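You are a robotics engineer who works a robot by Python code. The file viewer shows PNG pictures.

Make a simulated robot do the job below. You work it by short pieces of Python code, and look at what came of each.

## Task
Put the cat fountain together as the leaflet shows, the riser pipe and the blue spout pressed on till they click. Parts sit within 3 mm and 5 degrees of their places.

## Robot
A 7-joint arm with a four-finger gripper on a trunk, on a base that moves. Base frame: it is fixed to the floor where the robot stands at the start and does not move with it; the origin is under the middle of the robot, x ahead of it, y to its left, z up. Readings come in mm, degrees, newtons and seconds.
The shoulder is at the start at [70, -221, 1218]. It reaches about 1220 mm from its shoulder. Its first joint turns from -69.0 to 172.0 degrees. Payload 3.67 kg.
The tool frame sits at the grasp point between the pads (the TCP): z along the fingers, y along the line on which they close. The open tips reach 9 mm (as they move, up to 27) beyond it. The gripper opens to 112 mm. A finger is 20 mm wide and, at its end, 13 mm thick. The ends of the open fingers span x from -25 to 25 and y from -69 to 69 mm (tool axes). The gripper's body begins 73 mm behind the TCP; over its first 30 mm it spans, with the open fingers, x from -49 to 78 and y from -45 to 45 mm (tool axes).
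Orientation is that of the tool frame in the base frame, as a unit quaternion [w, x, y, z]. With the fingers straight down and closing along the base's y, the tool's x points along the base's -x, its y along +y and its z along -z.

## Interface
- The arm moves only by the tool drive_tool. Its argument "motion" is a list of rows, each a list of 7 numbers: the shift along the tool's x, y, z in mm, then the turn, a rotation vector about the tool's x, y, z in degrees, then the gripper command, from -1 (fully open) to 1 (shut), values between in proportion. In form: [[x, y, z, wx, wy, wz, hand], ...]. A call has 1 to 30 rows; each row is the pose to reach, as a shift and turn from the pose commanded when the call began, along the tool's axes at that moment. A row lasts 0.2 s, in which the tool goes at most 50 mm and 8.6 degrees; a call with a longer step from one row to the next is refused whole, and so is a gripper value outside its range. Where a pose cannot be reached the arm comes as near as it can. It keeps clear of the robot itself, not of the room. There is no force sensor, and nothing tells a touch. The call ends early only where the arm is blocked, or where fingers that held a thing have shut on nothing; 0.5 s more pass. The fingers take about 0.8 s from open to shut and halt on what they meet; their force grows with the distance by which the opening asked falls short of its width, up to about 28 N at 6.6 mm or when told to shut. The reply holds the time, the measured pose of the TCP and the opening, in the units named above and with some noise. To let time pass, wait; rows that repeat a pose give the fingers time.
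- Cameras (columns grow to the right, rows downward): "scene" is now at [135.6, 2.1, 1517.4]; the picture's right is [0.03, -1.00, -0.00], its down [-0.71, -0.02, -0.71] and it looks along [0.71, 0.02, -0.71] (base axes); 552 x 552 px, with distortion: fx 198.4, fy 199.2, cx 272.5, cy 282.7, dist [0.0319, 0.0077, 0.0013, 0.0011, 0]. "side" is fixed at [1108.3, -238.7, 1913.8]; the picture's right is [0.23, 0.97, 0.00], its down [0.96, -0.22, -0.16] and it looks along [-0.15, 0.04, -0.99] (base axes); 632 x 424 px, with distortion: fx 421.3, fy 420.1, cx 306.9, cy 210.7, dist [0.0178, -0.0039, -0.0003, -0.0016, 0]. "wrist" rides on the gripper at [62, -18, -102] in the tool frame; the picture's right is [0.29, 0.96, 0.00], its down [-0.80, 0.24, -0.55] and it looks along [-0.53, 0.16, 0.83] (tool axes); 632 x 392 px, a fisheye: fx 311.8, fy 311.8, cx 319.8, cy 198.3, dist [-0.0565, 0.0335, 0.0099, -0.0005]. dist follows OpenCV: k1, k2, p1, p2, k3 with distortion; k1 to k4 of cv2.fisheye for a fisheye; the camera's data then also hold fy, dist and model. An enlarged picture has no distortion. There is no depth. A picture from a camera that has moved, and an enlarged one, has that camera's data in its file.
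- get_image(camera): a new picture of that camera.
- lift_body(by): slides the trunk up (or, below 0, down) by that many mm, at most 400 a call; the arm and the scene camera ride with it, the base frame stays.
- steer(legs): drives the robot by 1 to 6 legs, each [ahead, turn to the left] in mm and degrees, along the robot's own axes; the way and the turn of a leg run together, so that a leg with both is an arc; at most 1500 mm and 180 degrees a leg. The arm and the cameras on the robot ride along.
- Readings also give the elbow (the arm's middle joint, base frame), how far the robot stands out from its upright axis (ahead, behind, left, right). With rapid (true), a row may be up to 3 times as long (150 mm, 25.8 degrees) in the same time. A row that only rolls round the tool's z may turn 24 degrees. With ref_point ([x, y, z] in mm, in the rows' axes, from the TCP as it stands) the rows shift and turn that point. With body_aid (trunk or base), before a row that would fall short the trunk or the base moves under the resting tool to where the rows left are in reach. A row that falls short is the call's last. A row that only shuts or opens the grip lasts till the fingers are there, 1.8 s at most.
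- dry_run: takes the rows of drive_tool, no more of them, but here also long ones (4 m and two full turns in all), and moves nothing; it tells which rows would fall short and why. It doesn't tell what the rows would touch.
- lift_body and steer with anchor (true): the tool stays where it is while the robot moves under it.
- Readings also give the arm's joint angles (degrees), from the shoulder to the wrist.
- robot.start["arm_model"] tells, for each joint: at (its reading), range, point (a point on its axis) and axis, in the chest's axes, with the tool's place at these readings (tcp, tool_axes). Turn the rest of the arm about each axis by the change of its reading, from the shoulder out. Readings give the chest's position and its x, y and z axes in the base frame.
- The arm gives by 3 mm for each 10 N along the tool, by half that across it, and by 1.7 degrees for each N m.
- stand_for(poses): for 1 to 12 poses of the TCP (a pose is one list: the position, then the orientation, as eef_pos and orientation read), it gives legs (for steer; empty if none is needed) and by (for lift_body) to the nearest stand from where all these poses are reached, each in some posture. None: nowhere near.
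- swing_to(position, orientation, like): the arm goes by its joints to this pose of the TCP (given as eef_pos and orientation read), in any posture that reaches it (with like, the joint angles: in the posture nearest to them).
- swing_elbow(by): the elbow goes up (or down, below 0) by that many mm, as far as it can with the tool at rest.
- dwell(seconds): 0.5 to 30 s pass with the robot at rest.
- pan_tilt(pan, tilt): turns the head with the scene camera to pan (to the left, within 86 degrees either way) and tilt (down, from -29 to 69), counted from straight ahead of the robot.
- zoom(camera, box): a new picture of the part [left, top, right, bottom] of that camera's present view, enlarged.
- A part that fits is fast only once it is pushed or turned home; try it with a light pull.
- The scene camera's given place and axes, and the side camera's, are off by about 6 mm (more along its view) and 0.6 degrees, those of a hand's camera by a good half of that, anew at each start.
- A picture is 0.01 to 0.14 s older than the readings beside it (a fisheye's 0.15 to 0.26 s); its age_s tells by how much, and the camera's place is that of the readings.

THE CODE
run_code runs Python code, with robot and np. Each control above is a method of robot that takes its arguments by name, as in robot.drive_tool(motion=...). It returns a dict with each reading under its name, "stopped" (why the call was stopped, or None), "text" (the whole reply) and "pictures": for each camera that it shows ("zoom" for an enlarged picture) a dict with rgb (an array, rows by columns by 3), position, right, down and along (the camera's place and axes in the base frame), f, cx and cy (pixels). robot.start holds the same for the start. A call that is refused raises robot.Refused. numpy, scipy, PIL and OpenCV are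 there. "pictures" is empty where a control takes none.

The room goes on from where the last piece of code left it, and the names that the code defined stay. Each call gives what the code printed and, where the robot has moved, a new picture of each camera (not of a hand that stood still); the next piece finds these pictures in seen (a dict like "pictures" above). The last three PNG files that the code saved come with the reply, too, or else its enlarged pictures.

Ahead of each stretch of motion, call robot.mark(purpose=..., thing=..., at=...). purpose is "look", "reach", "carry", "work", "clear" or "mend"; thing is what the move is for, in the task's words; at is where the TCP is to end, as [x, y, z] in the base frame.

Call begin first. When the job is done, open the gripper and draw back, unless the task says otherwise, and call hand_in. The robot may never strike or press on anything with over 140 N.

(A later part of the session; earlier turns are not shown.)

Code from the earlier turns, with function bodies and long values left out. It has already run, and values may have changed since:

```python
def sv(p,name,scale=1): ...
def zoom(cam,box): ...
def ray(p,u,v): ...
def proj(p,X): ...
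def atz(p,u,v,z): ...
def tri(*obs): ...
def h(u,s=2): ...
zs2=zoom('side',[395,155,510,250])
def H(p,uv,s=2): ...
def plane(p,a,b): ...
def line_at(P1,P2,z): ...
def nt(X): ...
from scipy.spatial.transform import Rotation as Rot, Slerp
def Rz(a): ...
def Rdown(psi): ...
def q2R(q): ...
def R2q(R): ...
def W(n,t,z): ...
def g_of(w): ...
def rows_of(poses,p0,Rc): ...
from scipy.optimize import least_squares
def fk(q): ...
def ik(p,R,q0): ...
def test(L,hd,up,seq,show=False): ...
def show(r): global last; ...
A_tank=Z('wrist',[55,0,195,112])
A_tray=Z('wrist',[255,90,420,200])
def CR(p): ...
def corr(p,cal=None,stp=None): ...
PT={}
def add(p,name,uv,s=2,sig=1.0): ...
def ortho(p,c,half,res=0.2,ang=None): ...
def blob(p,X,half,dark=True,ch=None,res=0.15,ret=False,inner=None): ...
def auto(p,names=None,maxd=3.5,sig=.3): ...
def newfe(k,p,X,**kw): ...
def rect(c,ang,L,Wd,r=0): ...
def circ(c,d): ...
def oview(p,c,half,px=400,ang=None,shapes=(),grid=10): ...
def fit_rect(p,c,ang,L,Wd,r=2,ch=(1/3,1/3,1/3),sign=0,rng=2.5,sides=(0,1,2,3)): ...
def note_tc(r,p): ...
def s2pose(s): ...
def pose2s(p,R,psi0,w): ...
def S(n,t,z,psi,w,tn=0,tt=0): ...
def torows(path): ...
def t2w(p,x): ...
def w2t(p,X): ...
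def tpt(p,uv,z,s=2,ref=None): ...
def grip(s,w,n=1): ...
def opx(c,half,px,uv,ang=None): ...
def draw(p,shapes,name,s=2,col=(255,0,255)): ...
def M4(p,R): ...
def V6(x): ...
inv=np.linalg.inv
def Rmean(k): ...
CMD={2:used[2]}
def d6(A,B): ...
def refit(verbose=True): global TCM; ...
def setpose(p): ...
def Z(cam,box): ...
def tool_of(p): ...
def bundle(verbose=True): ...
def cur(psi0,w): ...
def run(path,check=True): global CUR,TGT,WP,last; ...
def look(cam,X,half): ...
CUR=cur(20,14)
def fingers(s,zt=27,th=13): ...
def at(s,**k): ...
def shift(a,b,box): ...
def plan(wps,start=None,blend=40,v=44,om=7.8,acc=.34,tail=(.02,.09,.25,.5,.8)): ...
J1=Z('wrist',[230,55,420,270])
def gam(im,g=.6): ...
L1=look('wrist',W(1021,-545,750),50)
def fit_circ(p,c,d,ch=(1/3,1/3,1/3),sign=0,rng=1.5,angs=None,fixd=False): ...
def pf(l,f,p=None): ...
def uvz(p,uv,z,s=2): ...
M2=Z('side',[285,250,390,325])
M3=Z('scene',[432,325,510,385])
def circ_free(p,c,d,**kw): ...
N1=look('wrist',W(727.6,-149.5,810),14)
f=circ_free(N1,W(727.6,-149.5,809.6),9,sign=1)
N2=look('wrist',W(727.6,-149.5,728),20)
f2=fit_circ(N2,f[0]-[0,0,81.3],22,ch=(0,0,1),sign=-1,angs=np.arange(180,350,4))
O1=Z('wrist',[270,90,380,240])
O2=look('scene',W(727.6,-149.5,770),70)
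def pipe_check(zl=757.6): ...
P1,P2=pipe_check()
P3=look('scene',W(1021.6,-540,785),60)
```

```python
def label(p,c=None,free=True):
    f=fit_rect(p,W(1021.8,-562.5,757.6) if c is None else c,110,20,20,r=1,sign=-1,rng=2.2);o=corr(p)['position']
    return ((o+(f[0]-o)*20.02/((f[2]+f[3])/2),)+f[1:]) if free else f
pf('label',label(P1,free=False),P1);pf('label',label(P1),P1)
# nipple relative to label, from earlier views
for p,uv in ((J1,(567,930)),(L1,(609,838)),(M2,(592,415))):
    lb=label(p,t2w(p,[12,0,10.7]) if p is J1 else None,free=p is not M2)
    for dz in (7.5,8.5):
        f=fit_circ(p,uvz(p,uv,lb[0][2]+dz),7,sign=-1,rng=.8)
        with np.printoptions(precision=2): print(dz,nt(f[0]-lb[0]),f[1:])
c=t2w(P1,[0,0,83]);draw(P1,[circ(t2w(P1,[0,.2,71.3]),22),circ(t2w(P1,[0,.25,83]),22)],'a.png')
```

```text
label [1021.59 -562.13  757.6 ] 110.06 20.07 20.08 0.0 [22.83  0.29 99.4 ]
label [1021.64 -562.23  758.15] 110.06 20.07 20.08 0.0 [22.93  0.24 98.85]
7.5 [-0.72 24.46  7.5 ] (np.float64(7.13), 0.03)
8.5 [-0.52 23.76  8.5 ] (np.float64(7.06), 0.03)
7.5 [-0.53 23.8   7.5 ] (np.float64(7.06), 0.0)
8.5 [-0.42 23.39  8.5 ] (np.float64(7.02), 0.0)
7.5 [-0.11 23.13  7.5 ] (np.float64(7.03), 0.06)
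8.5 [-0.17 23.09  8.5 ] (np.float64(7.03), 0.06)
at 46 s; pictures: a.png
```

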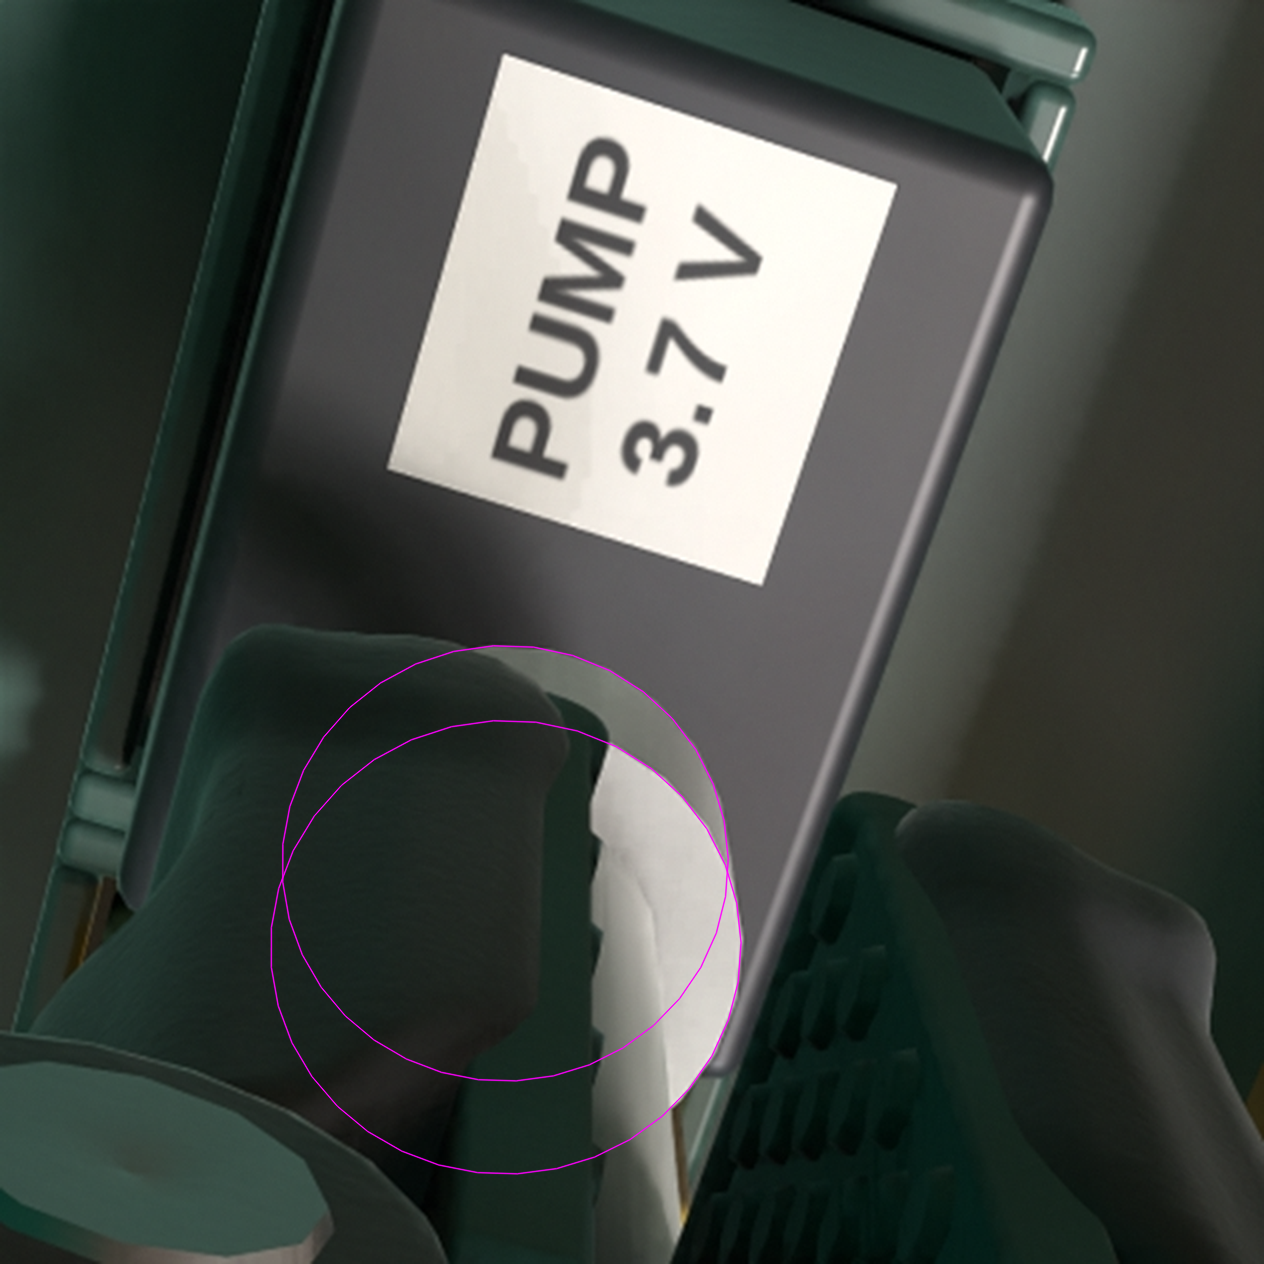

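```python
robot.mark(purpose='work',thing='riser pipe (press on till it clicks)',at=list(W(1021.6,-539.3,841)))
run(plan([at(CUR,z=834.5)],v=5,acc=.5,tail=(.2,.5)))
Q1,Q2=pipe_check();sv(Q1,'a.png',2)
pf('label',label(Q1,t2w(Q1,[23,.25,83])),Q1)
Q3=look('scene',W(1021.6,-540,775),50);sv(Q3,'b.png',2)
```

```text
st 18 rows 7 stopped None t 47.9 w 8.4 cmd [1021.6 -539.3  834.5  110.2    0.     0.     0. ] 
 eef-cmd [ 0.83 -0.88  4.3  -0.16  0.03  0.  ] cam-cmd [ 0.03 -0.01  5.56 -0.14 -0.06  0.04]
 q [110.2, 31.5, -35.0, 81.4, -137.3, 34.9, 32.4] elbow [ 841.8 -303.1 1440.5] chest z 1318.0
top [1021.81 -539.33  844.09] 8.96 0.03 [ 0.03 -0.21 -9.59]
top [1021.9 -539.6  844.5] 8.96 0.03 [  0.3  -0.3 -10. ]
foot [1021.4  -539.32  763.2 ] 22.0 0.03 [ 0.01  0.2  71.3 ]
label [1021.55 -562.26  751.59] 110.15 20.02 20.04 0.0 [22.96  0.33 82.91]
at 48 s; pictures: scene, wrist, side, a.png, b.png
```

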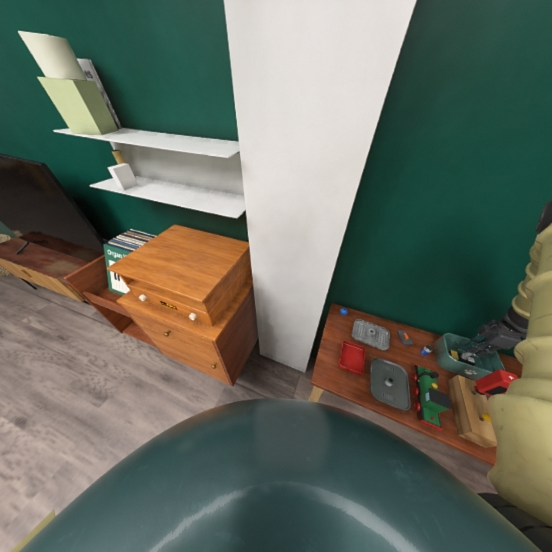

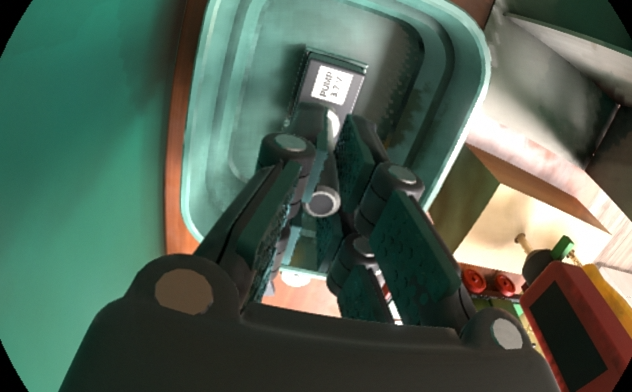

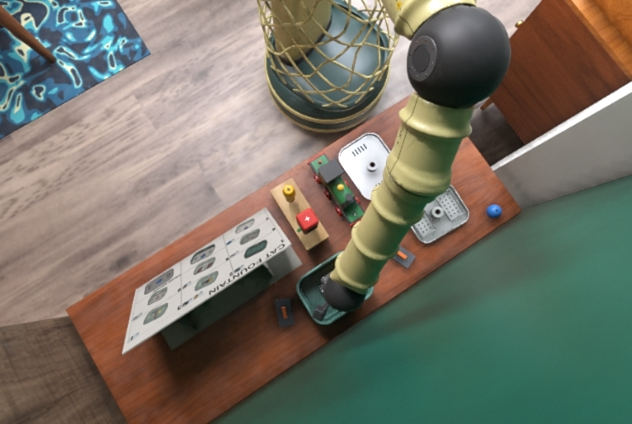

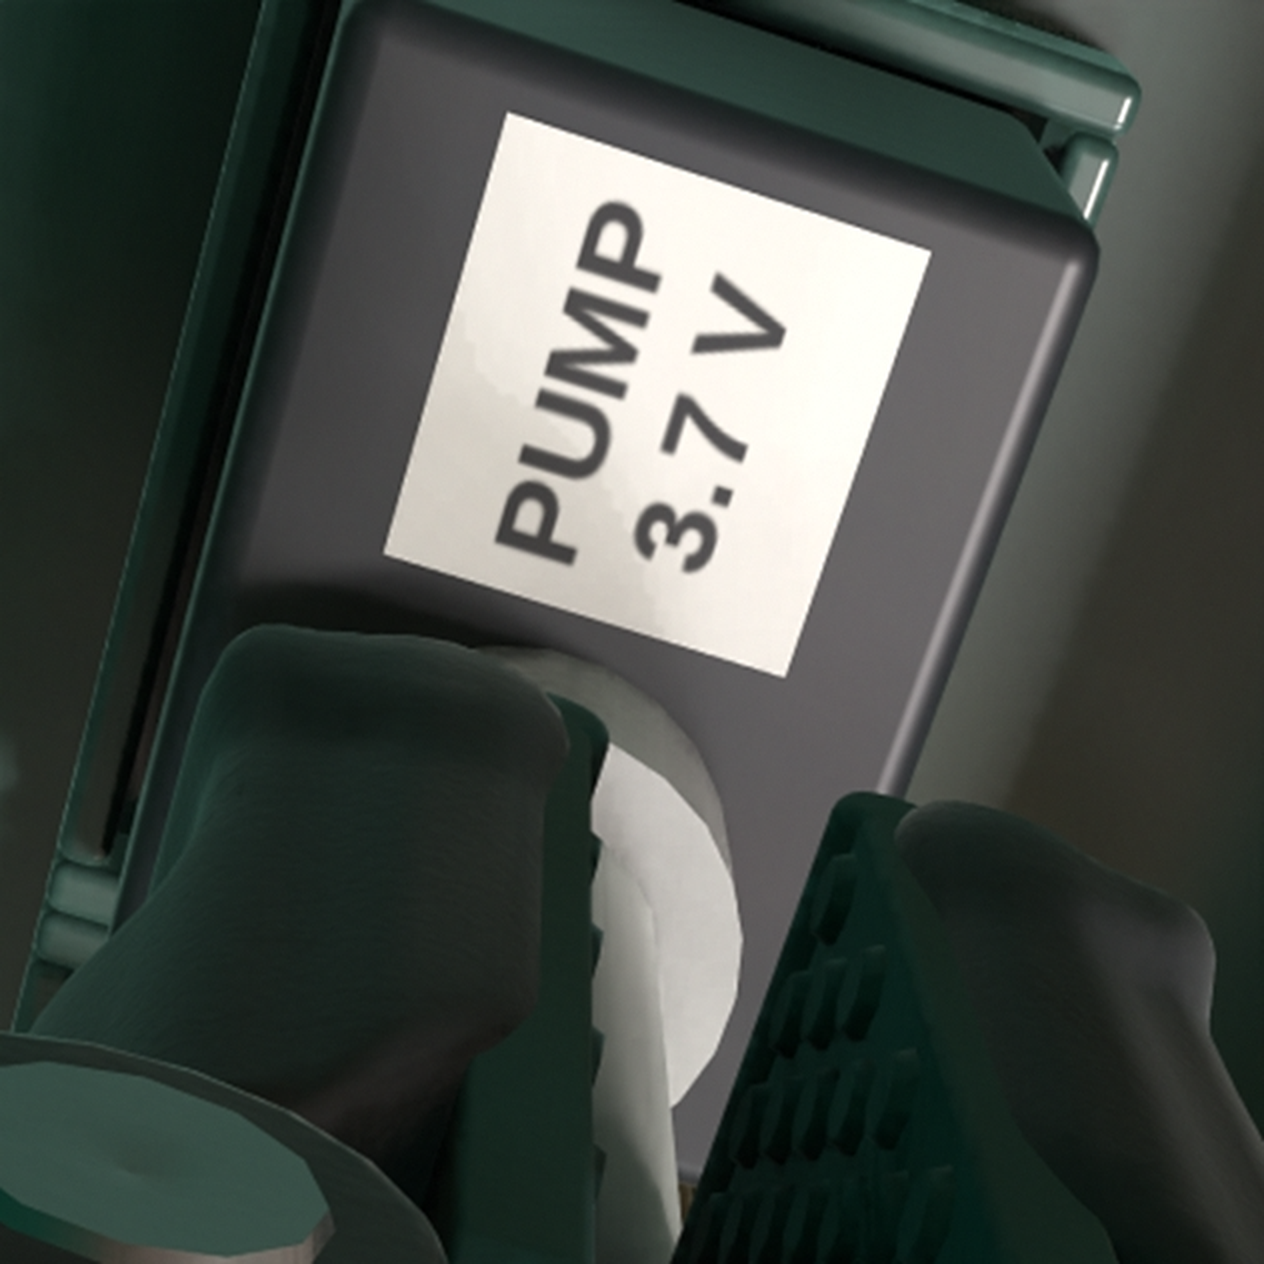

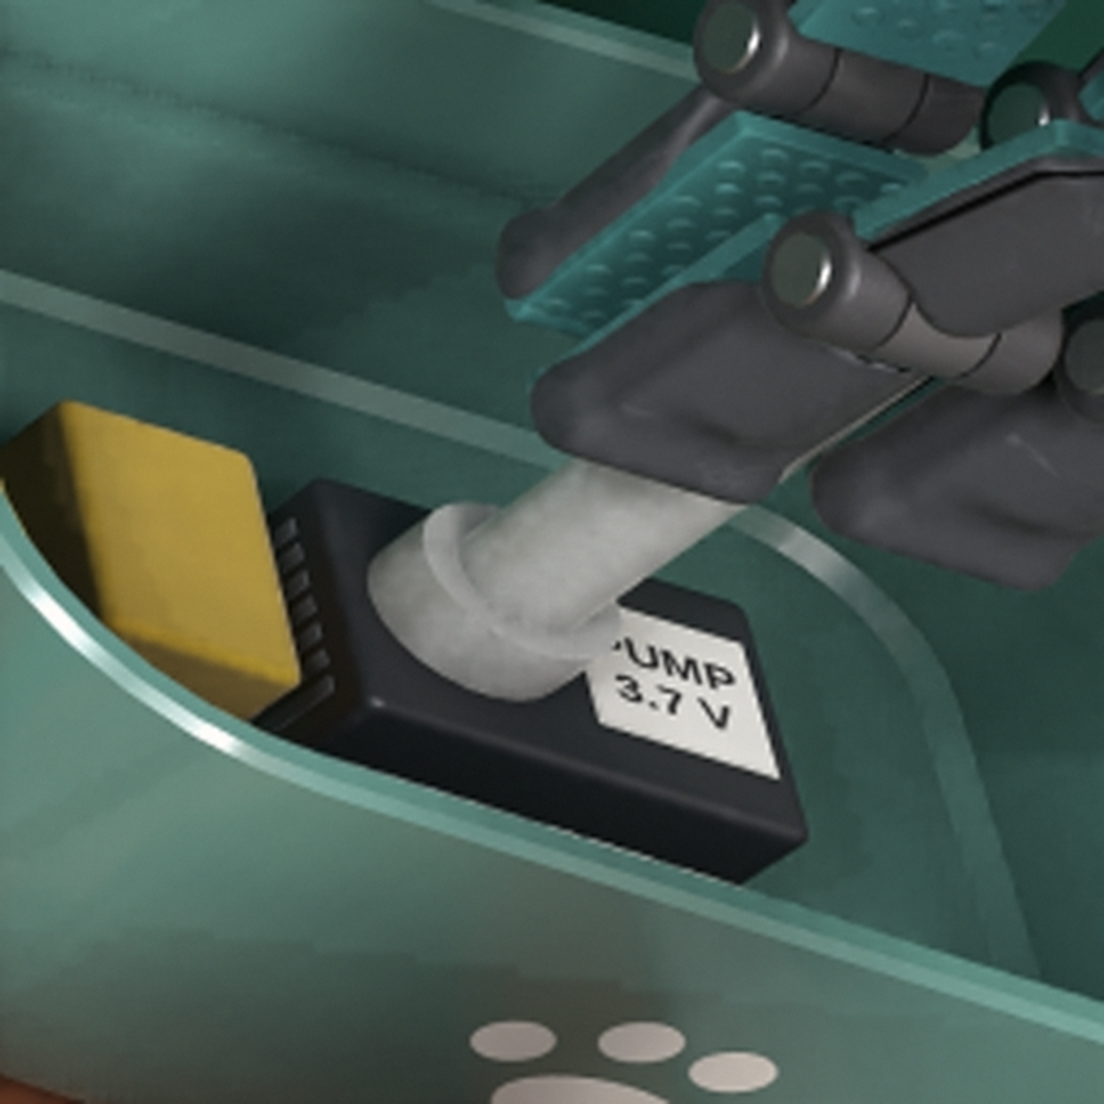

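```python
run(plan([at(CUR,z=845)],v=6,acc=.5,tail=(.1,.5)))
Q4,Q5=pipe_check();sv(Q4,'a.png',2)
pf('label',label(Q4,t2w(Q4,[23,.25,84])),Q4)
```

```text
st 19 rows 4 stopped None t 49.7 w 8.4 cmd [1021.6 -539.3  845.   110.2    0.     0.     0. ] 
 eef-cmd [ 2.03 -0.77 -1.3  -0.23  0.12  0.  ] cam-cmd [ 0.72 -1.22 -0.77 -0.16 -0.08  0.02]
 q [110.8, 31.2, -35.5, 82.0, -137.1, 35.0, 32.2] elbow [ 840.2 -300.5 1444.4] chest z 1316.7
top [1021.81 -539.32  854.59] 8.96 0.03 [ 0.03 -0.21 -9.59]
top [1021.9  -539.59  855.  ] 8.96 0.03 [  0.3   -0.29 -10.  ]
foot [1021.41 -539.33  773.7 ] 22.0 0.03 [ 0.03  0.19 71.3 ]
label [1021.55 -562.27  762.1 ] 110.15 20.12 20.16 0.0 [22.97  0.33 82.9 ]
at 50 s; pictures: scene, wrist, side, a.png
```

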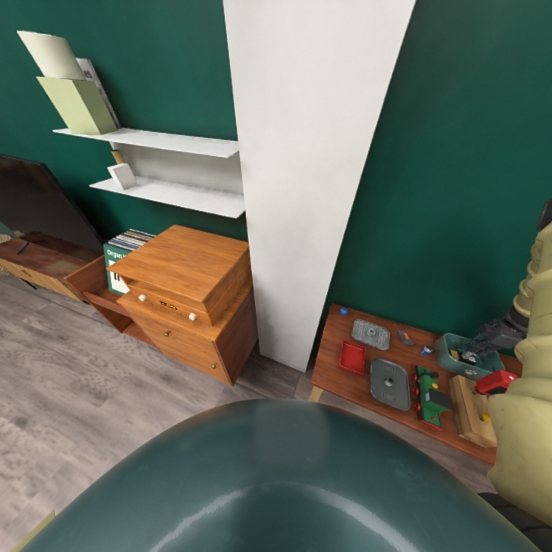

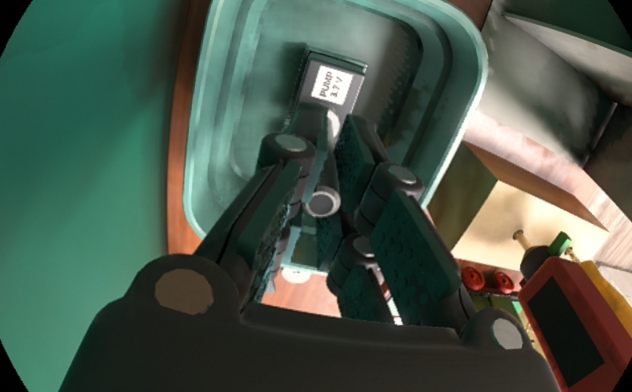

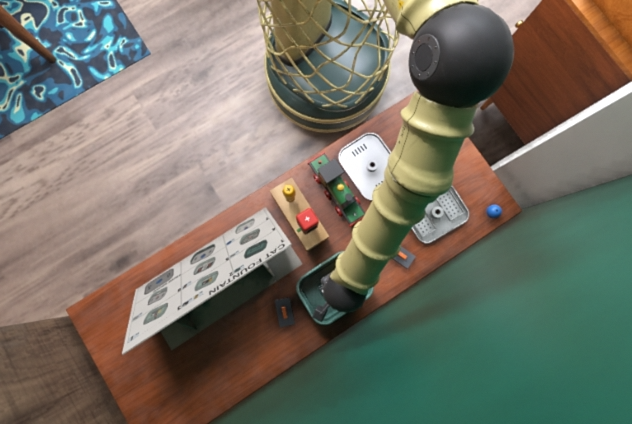

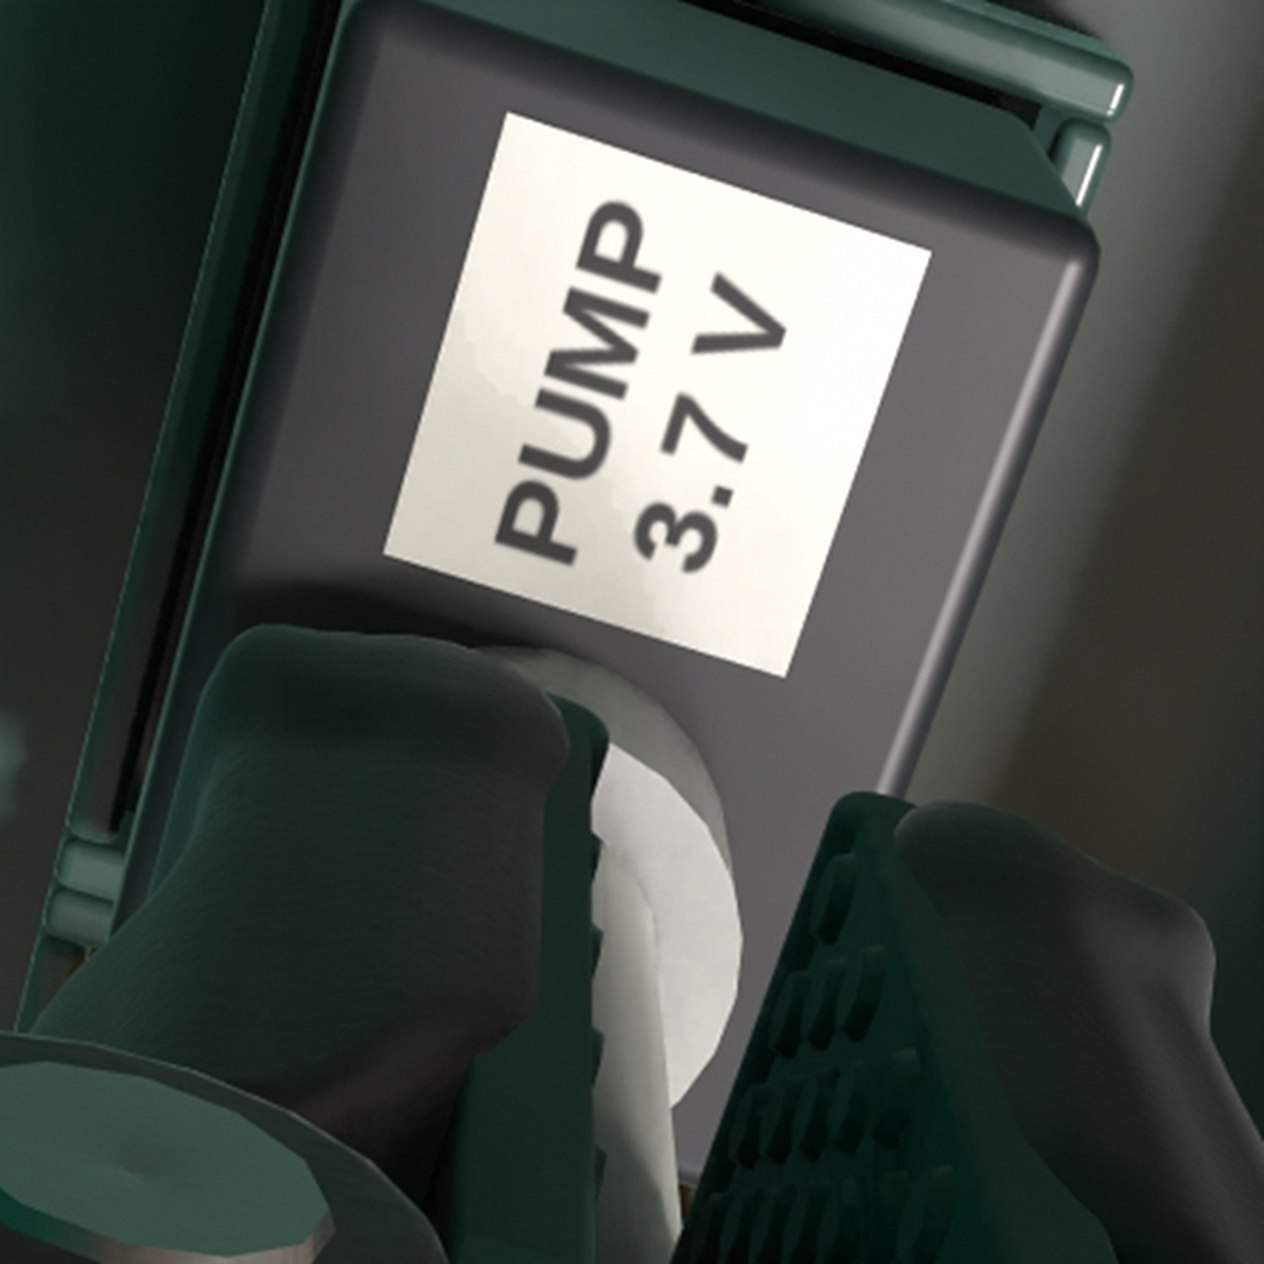

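```python
th=nt(PT['tray hub']);d=PT['dot5']+PT['dot7']-PT['dot0']-PT['dot2'];ta=np.degrees(np.arctan2(d[1],d[0]));print(th,ta)
pf('hole',fit_circ(A_tray,PT['tray hub'],15.5,sign=1));pf('hub',fit_circ(A_tray,PT['tray hub'],32,sign=-1))
for z in (729,731,733):
    for p in (zs2,A_tray): pf('tray rim',fit_rect(p,W(th[0],th[1],z),ta,165,125,r=28,sign=-1))
run(plan([at(CUR,z=840.5)],v=5,acc=.7,tail=(.3,.7)))
robot.mark(purpose='clear',thing='riser pipe',at=list(W(CUR[0],CUR[1],895)))
s=at(CUR,w=40)
run([s]+plan([at(s,z=895,w=46)],start=s,v=30,acc=.4,tail=(.05,.3,.7)))
R1=look('wrist',W(1021.6,-540,850),16);R2=look('wrist',W(1021.6,-555,757),35);R3=look('wrist',W(1021.6,-540,803),115);R4=look('wrist',W(1005,-680,735),60)
robot.mark(purpose='reach',thing='filter tray',at=list(W(th[0],th[1],761)))
run(plan([S(1018,-470,900,110,48),S(th[0],th[1],850,ta,50),S(th[0],th[1],790,ta,50)],blend=[40,40,0]))
R5=look('wrist',W(th[0],th[1],746),24);R6=look('wrist',W(th[0],th[1],728),110);sv(R6,'a.png',2)
pf('hole',fit_circ(R5,PT['tray hub'],15.6,sign=1,rng=2.5),R5)
R7=Z('side',[285,250,390,325]);sv(R7,'b.png',2)
```

```text
[1003.4 -182.4  745.7] 107.12453836638349
hole [1003.74 -182.46  745.73] 15.7 0.05 
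hub [1003.72 -182.45  745.73] 32.03 0.06 
tray rim [1003.85 -181.96  729.  ] 107.13 166.55 126.58 0.05 
tray rim [1004.42 -182.06  729.  ] 107.16 166.86 126.85 0.01 
tray rim [1003.78 -182.66  731.  ] 107.12 166.27 126.38 0.05 
tray rim [1003.69 -182.61  731.  ] 107.16 166.14 126.3 0.01 
tray rim [1003.7  -183.36  733.  ] 107.13 165.99 126.16 0.05 
tray rim [1002.96 -183.16  733.  ] 107.16 165.43 125.76 0.01 
st 20 rows 2 stopped None t 50.4 w 8.4 cmd [1021.6 -539.3  840.5  110.2    0.     0.     0. ] 
 eef-cmd [ 0.36 -0.71 -0.8  -0.16  0.03  0.  ] cam-cmd [ 1.24 -1.68  0.31 -0.19 -0.02  0.12]
 q [110.3, 31.3, -35.3, 81.8, -136.9, 34.9, 32.1] elbow [ 841.7 -300.5 1438.8] chest z 1316.7
st 21 rows 6 stopped None t 52.3 w 46.2 cmd [1021.6 -539.3  895.   110.2    0.     0.    46. ] 
 eef-cmd [ 0.45 -0.74 -0.9   0.    0.    0.  ] cam-cmd [ 1.1  -0.65 -0.08  0.12 -0.11  0.05]
 q [115.5, 29.4, -38.8, 84.6, -138.3, 37.1, 32.6] elbow [ 829.5 -291.5 1483. ] chest z 1318.8
st 22 rows 14 stopped None t 56.1 w 48.7 cmd [1003.4  -182.45  790.    107.12    0.      0.     50.  ] 
 eef-cmd [-0.81 -0.94  0.   -0.09 -0.06  0.03] cam-cmd [ 0.23 -0.54 -0.58 -0.   -0.02  0.22]
 q [108.6, 6.2, -20.6, 96.2, -125.8, 21.8, 48.4] elbow [ 840.3  -64.6 1448.2] chest z 1317.5
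hole [1003.18 -182.15  745.73] 15.75 0.03 [-0.29  0.23 44.27]
at 56 s; pictures: scene, wrist, side, a.png, b.png
```

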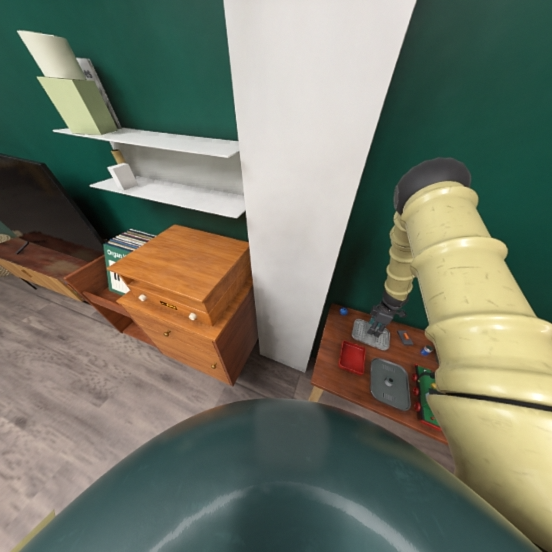

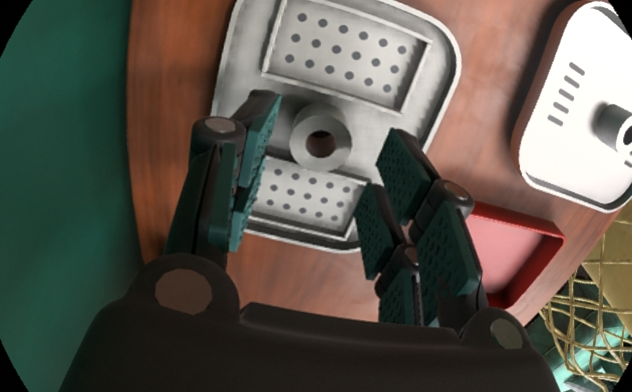

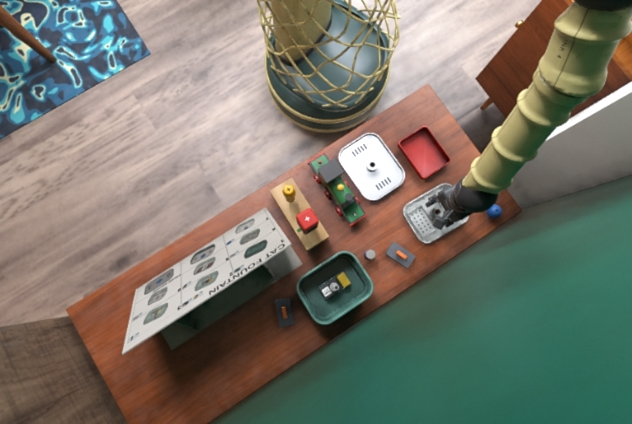

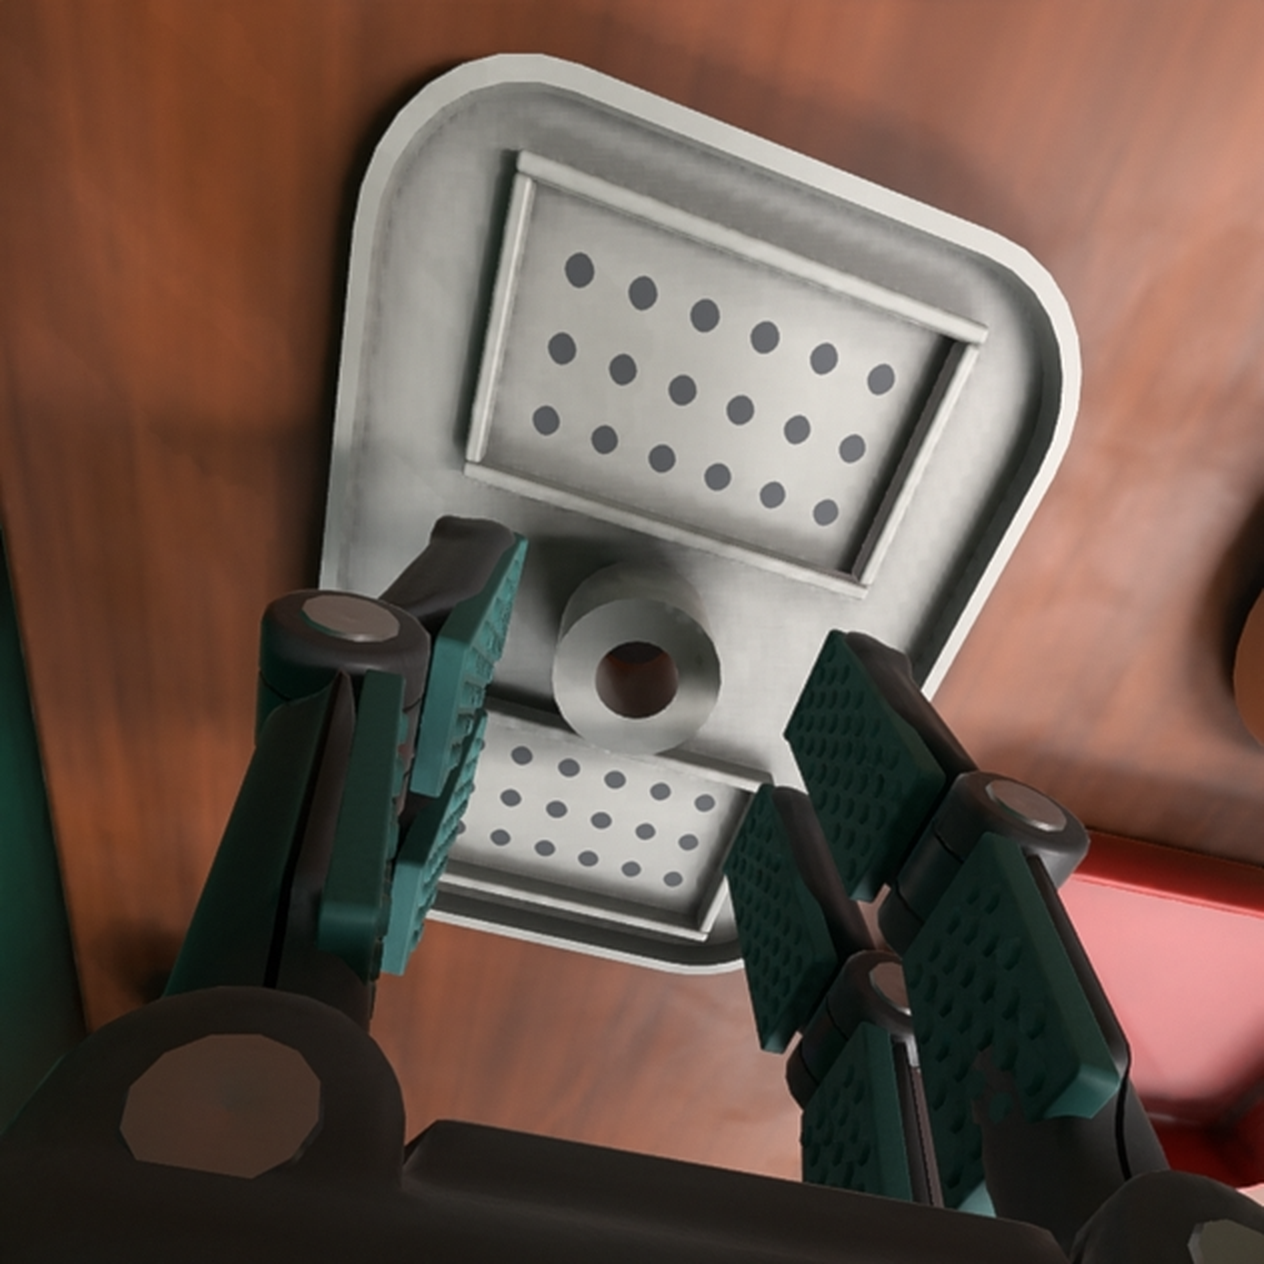

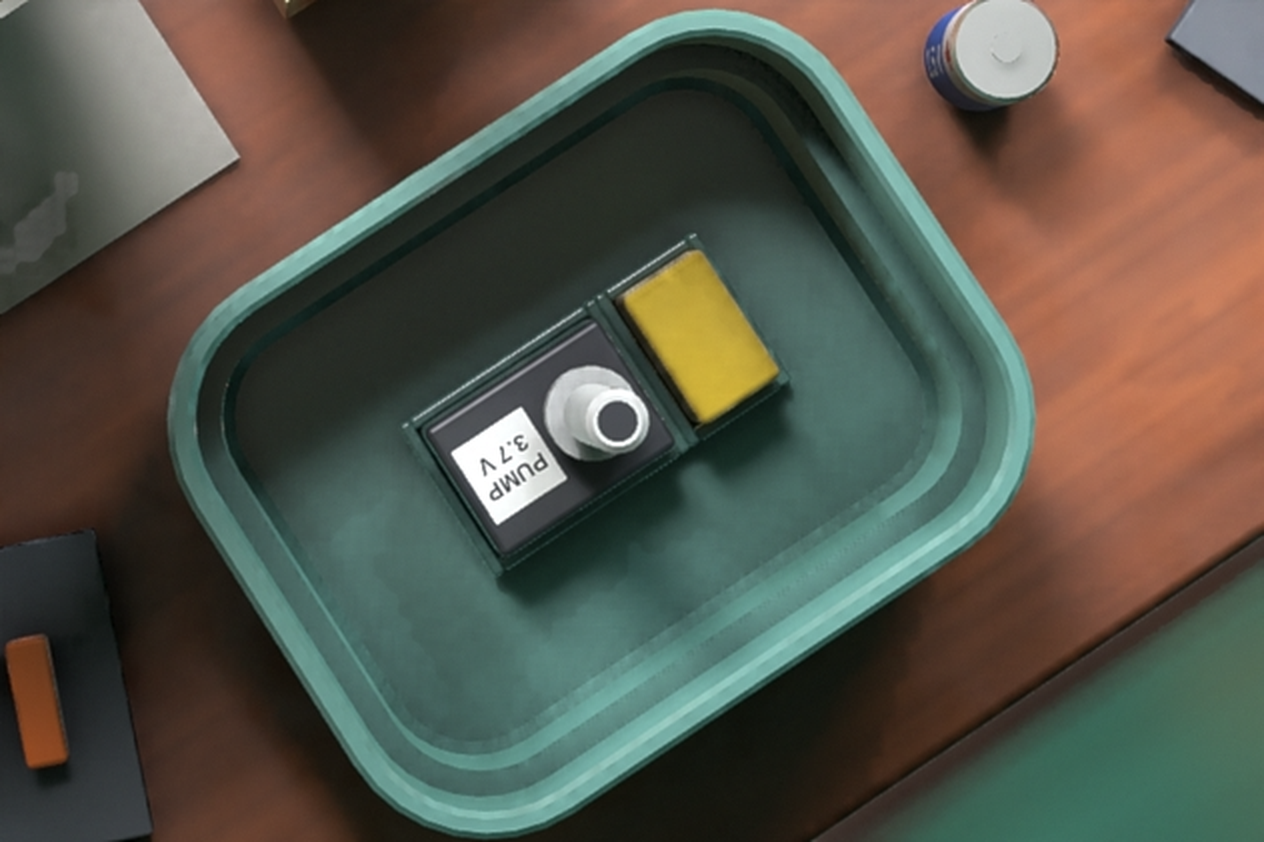

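```python
pf('pipe top',fit_circ(R1,W(1021.6,-539.3,850.4),9,sign=1),R1);pf('label',label(R2),R2)
pf('pipe top side',fit_circ(R7,W(1021.8,-540.7,850.4),9,sign=1));pf('label side',label(R7,W(1022,-563.7,757.6),free=False))
for a,b in [((523,158),(121,626)),((982,335),(337,355)),((859,591),(501,487)),((472,468),(282,743))]:
    X,e=tri(H(corr(R6),a),H(corr(A_tray),b));print(nt(X),e)
c=W(1021.8,-540.8,772)
sv(np.hstack([gam(oview(p,c,105,600,ang=20.2,shapes=[rect(c,20.2,128,168,24),rect(c,20.2,114,154,18)])) for p in (A_tank,M3)]),'a.png')
c=W(1021.6,-539.3,802.5)
sv(np.hstack([gam(oview(p,c,105,800,ang=20.2,shapes=[rect(c,20.2,140,180,30),rect(c-[0,0,3],20.2,128,168,24)])) for p in (R3,R7)]),'b.png')
```

```text
pipe top [1020.96 -539.85  850.4 ] 9.04 0.03 [ 0.54  0.65 44.6 ]
label [1021.12 -563.02  758.67] 109.98 20.1 20.12 0.0 [ 23.71   0.77 136.33]
pipe top side [1021.64 -540.67  850.4 ] 8.84 0.03 
label side [1021.91 -563.81  757.6 ] 110.1 20.27 20.24 0.05 
[1039.4 -253.7  729.8] [0.4, 0.4]
[ 960.9 -250.2  729.9] [0.1, 0.1]
[ 963.1 -204.8  727.7] [0.6, 0.6]
[1040.6 -208.7  730.7] [0.2, 0.2]
at 56 s; pictures: a.png, b.png
```

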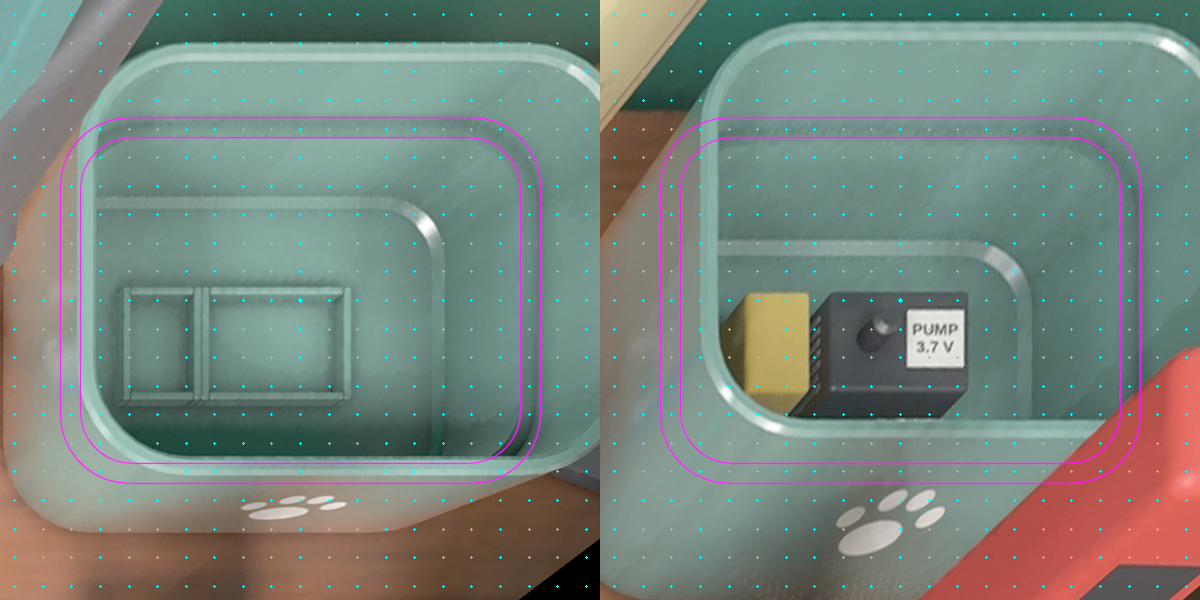

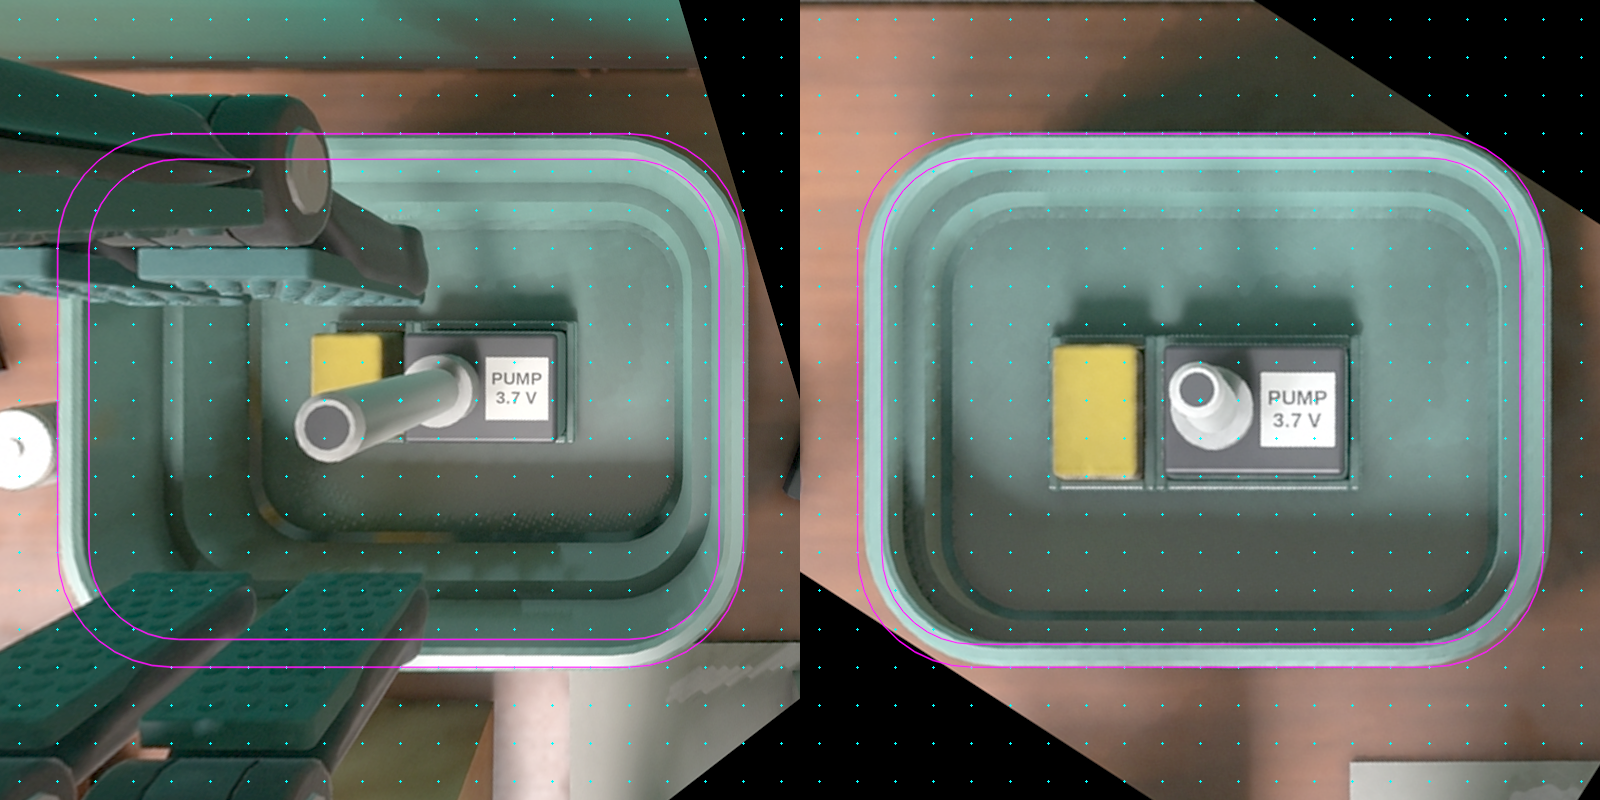

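```python
g=S(1003.3,-182.3,760,ta,46)
run(plan([g],v=16,acc=.5,tail=(.15,.6))+grip(g,20))
T1=Z('wrist',[170,0,520,290]);T2=look('wrist',t2w(WP,[0,0,14]),22);sv(T1,'a.png',2)
pf('hole',fit_circ(T2,t2w(T2,[0,0,14.2]),15.7,sign=1),T2)
DOTS=np.array([[sx*x,y,0] for sx in (1,-1) for x in (35,47,59) for y in np.linspace(-28,28,6)])
def fit_dots(p,M,idx=range(36),model=None,half=6,area=(15,23),planar=False):
    """pose of a dotted plate; M: guess (4x4)"""
    model=DOTS if model is None else model
    q=corr(p);U=[];Xs=[]
    for i in idx:
        X=M[:3,:3]@model[i]+M[:3,3];b=blob(p,X,half,ret=True)
        if b is None or np.linalg.norm(b[0]-X)>3.5 or not area[0]<b[1]<area[1]: continue
        U.append(proj(q,b[0])[0]);Xs.append(model[i])
    U=np.array(U);Xs=np.array(Xs);mask=np.array([1,1,0,0,0,1]) if planar else np.ones(6)
    def f(x): A=M@V6(x*mask);return np.r_[(proj(q,Xs@A[:3,:3].T+A[:3,3])-U).ravel(),x*1e-3]
    s=least_squares(f,np.zeros(6),loss='cauchy',f_scale=.4)
    return M@V6(s.x*mask),len(U),float(np.median(np.abs(f(s.x))))
def intool(p,A):
    B=inv(CMD[p['st']])@A;return np.r_[B[:3,3],Rot.from_matrix(B[:3,:3]).as_rotvec(degrees=True)]
with np.printoptions(precision=2):
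    for p,z in ((R6,66.8),(T1,36.8)):
        A,n,e=fit_dots(p,CMD[p['st']]@V6(np.array([0,0,z,0,0,0])));print(intool(p,A),n,e)
```

```text
st 23 rows 5 stopped None t 57.5 w 28.0 cmd [1003.3  -182.3   760.    107.12    0.      0.     20.  ] 
 eef-cmd [ 1.21  0.14  1.   -0.06  0.09  0.03] cam-cmd [-0.42 -2.01  0.33  0.08  0.09  0.17]
 q [105.6, 6.8, -19.8, 93.9, -124.6, 21.1, 47.7] elbow [ 846.   -66.3 1419.7] chest z 1317.5
hole [1003.36 -181.88  745.8 ] 15.77 0.03 [-0.42 -0.05 14.2 ]
[-0.39  0.13 67.46 -0.09  0.11  0.15] 33 0.04006458969044502
[-0.46 -0.21 37.18  0.03  0.17  0.19] 26 0.04383224288397969
at 58 s; pictures: scene, wrist, side, a.png
```

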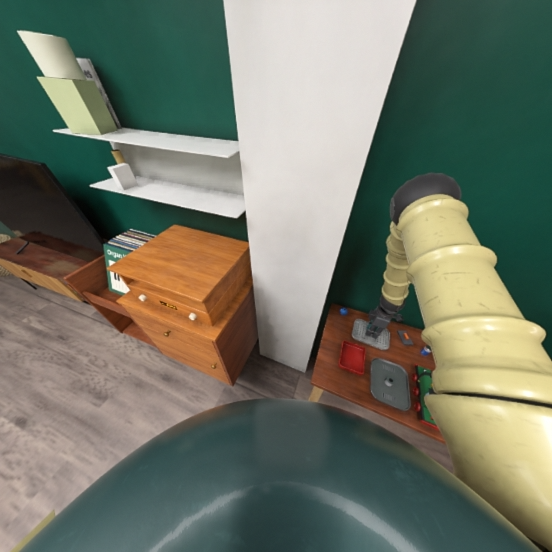

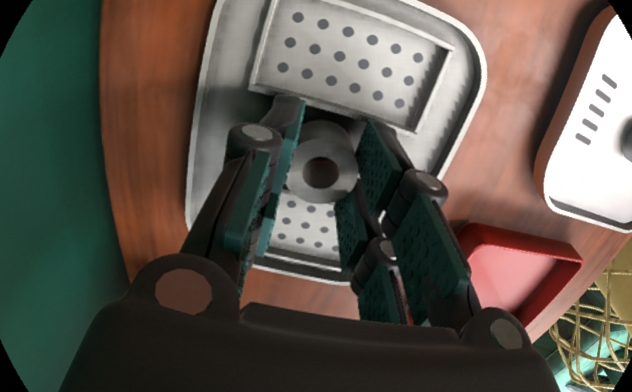

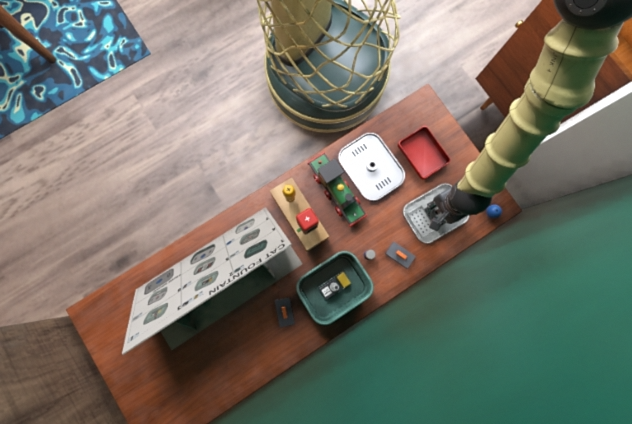

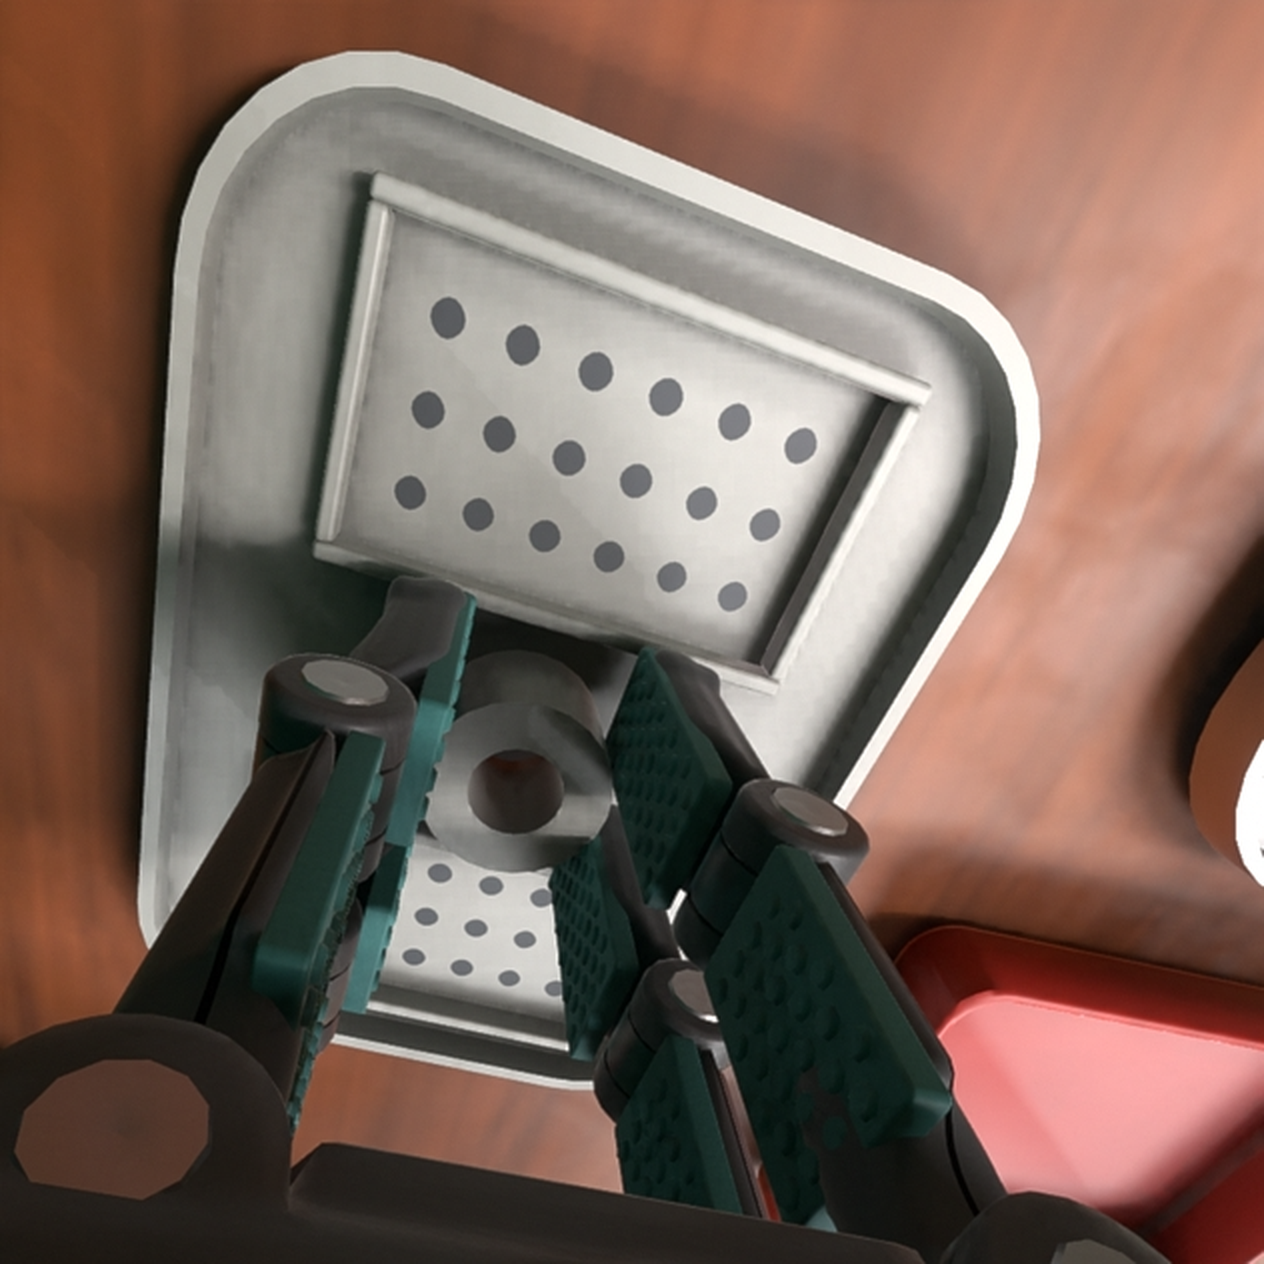

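```python
robot.mark(purpose='carry',thing='filter tray',at=list(W(1021.15,-539.7,814)))
run(plan([at(CUR,z=840),S(1018,-410,914,110,20),S(1021.15,-539.7,914,110.4,20),S(1021.15,-539.7,899,110.4,20)],blend=[50,50,10,0],v=40,acc=.25))
U1=Z('wrist',[170,0,520,290]);U2=Z('side',[280,245,392,330]);U3=look('scene',W(1021,-540,840),120)
with np.printoptions(precision=2):
    A,n,e=fit_dots(U1,CMD[U1['st']]@V6(np.array([0,0,37,0,0,0])));print(intool(U1,A),n,e)
sv(U2,'a.png',2);sv(U3,'b.png',2)
```

```text
st 24 rows 17 stopped None t 61.7 w 28.0 cmd [1021.15 -539.7   899.    110.4     0.      0.     20.  ] 
 eef-cmd [ 1.   -0.38  0.5   0.07 -0.09  0.06] cam-cmd [-0.37  0.15 -0.11  0.09 -0.09 -0.01]
 q [116.3, 29.5, -39.0, 85.0, -139.1, 37.1, 32.7] elbow [ 830.  -293.2 1487.4] chest z 1317.7
[-0.53 -0.16 37.18  0.09  0.14  0.29] 23 0.04243586880170369
at 62 s; pictures: scene, wrist, side, a.png, b.png
```

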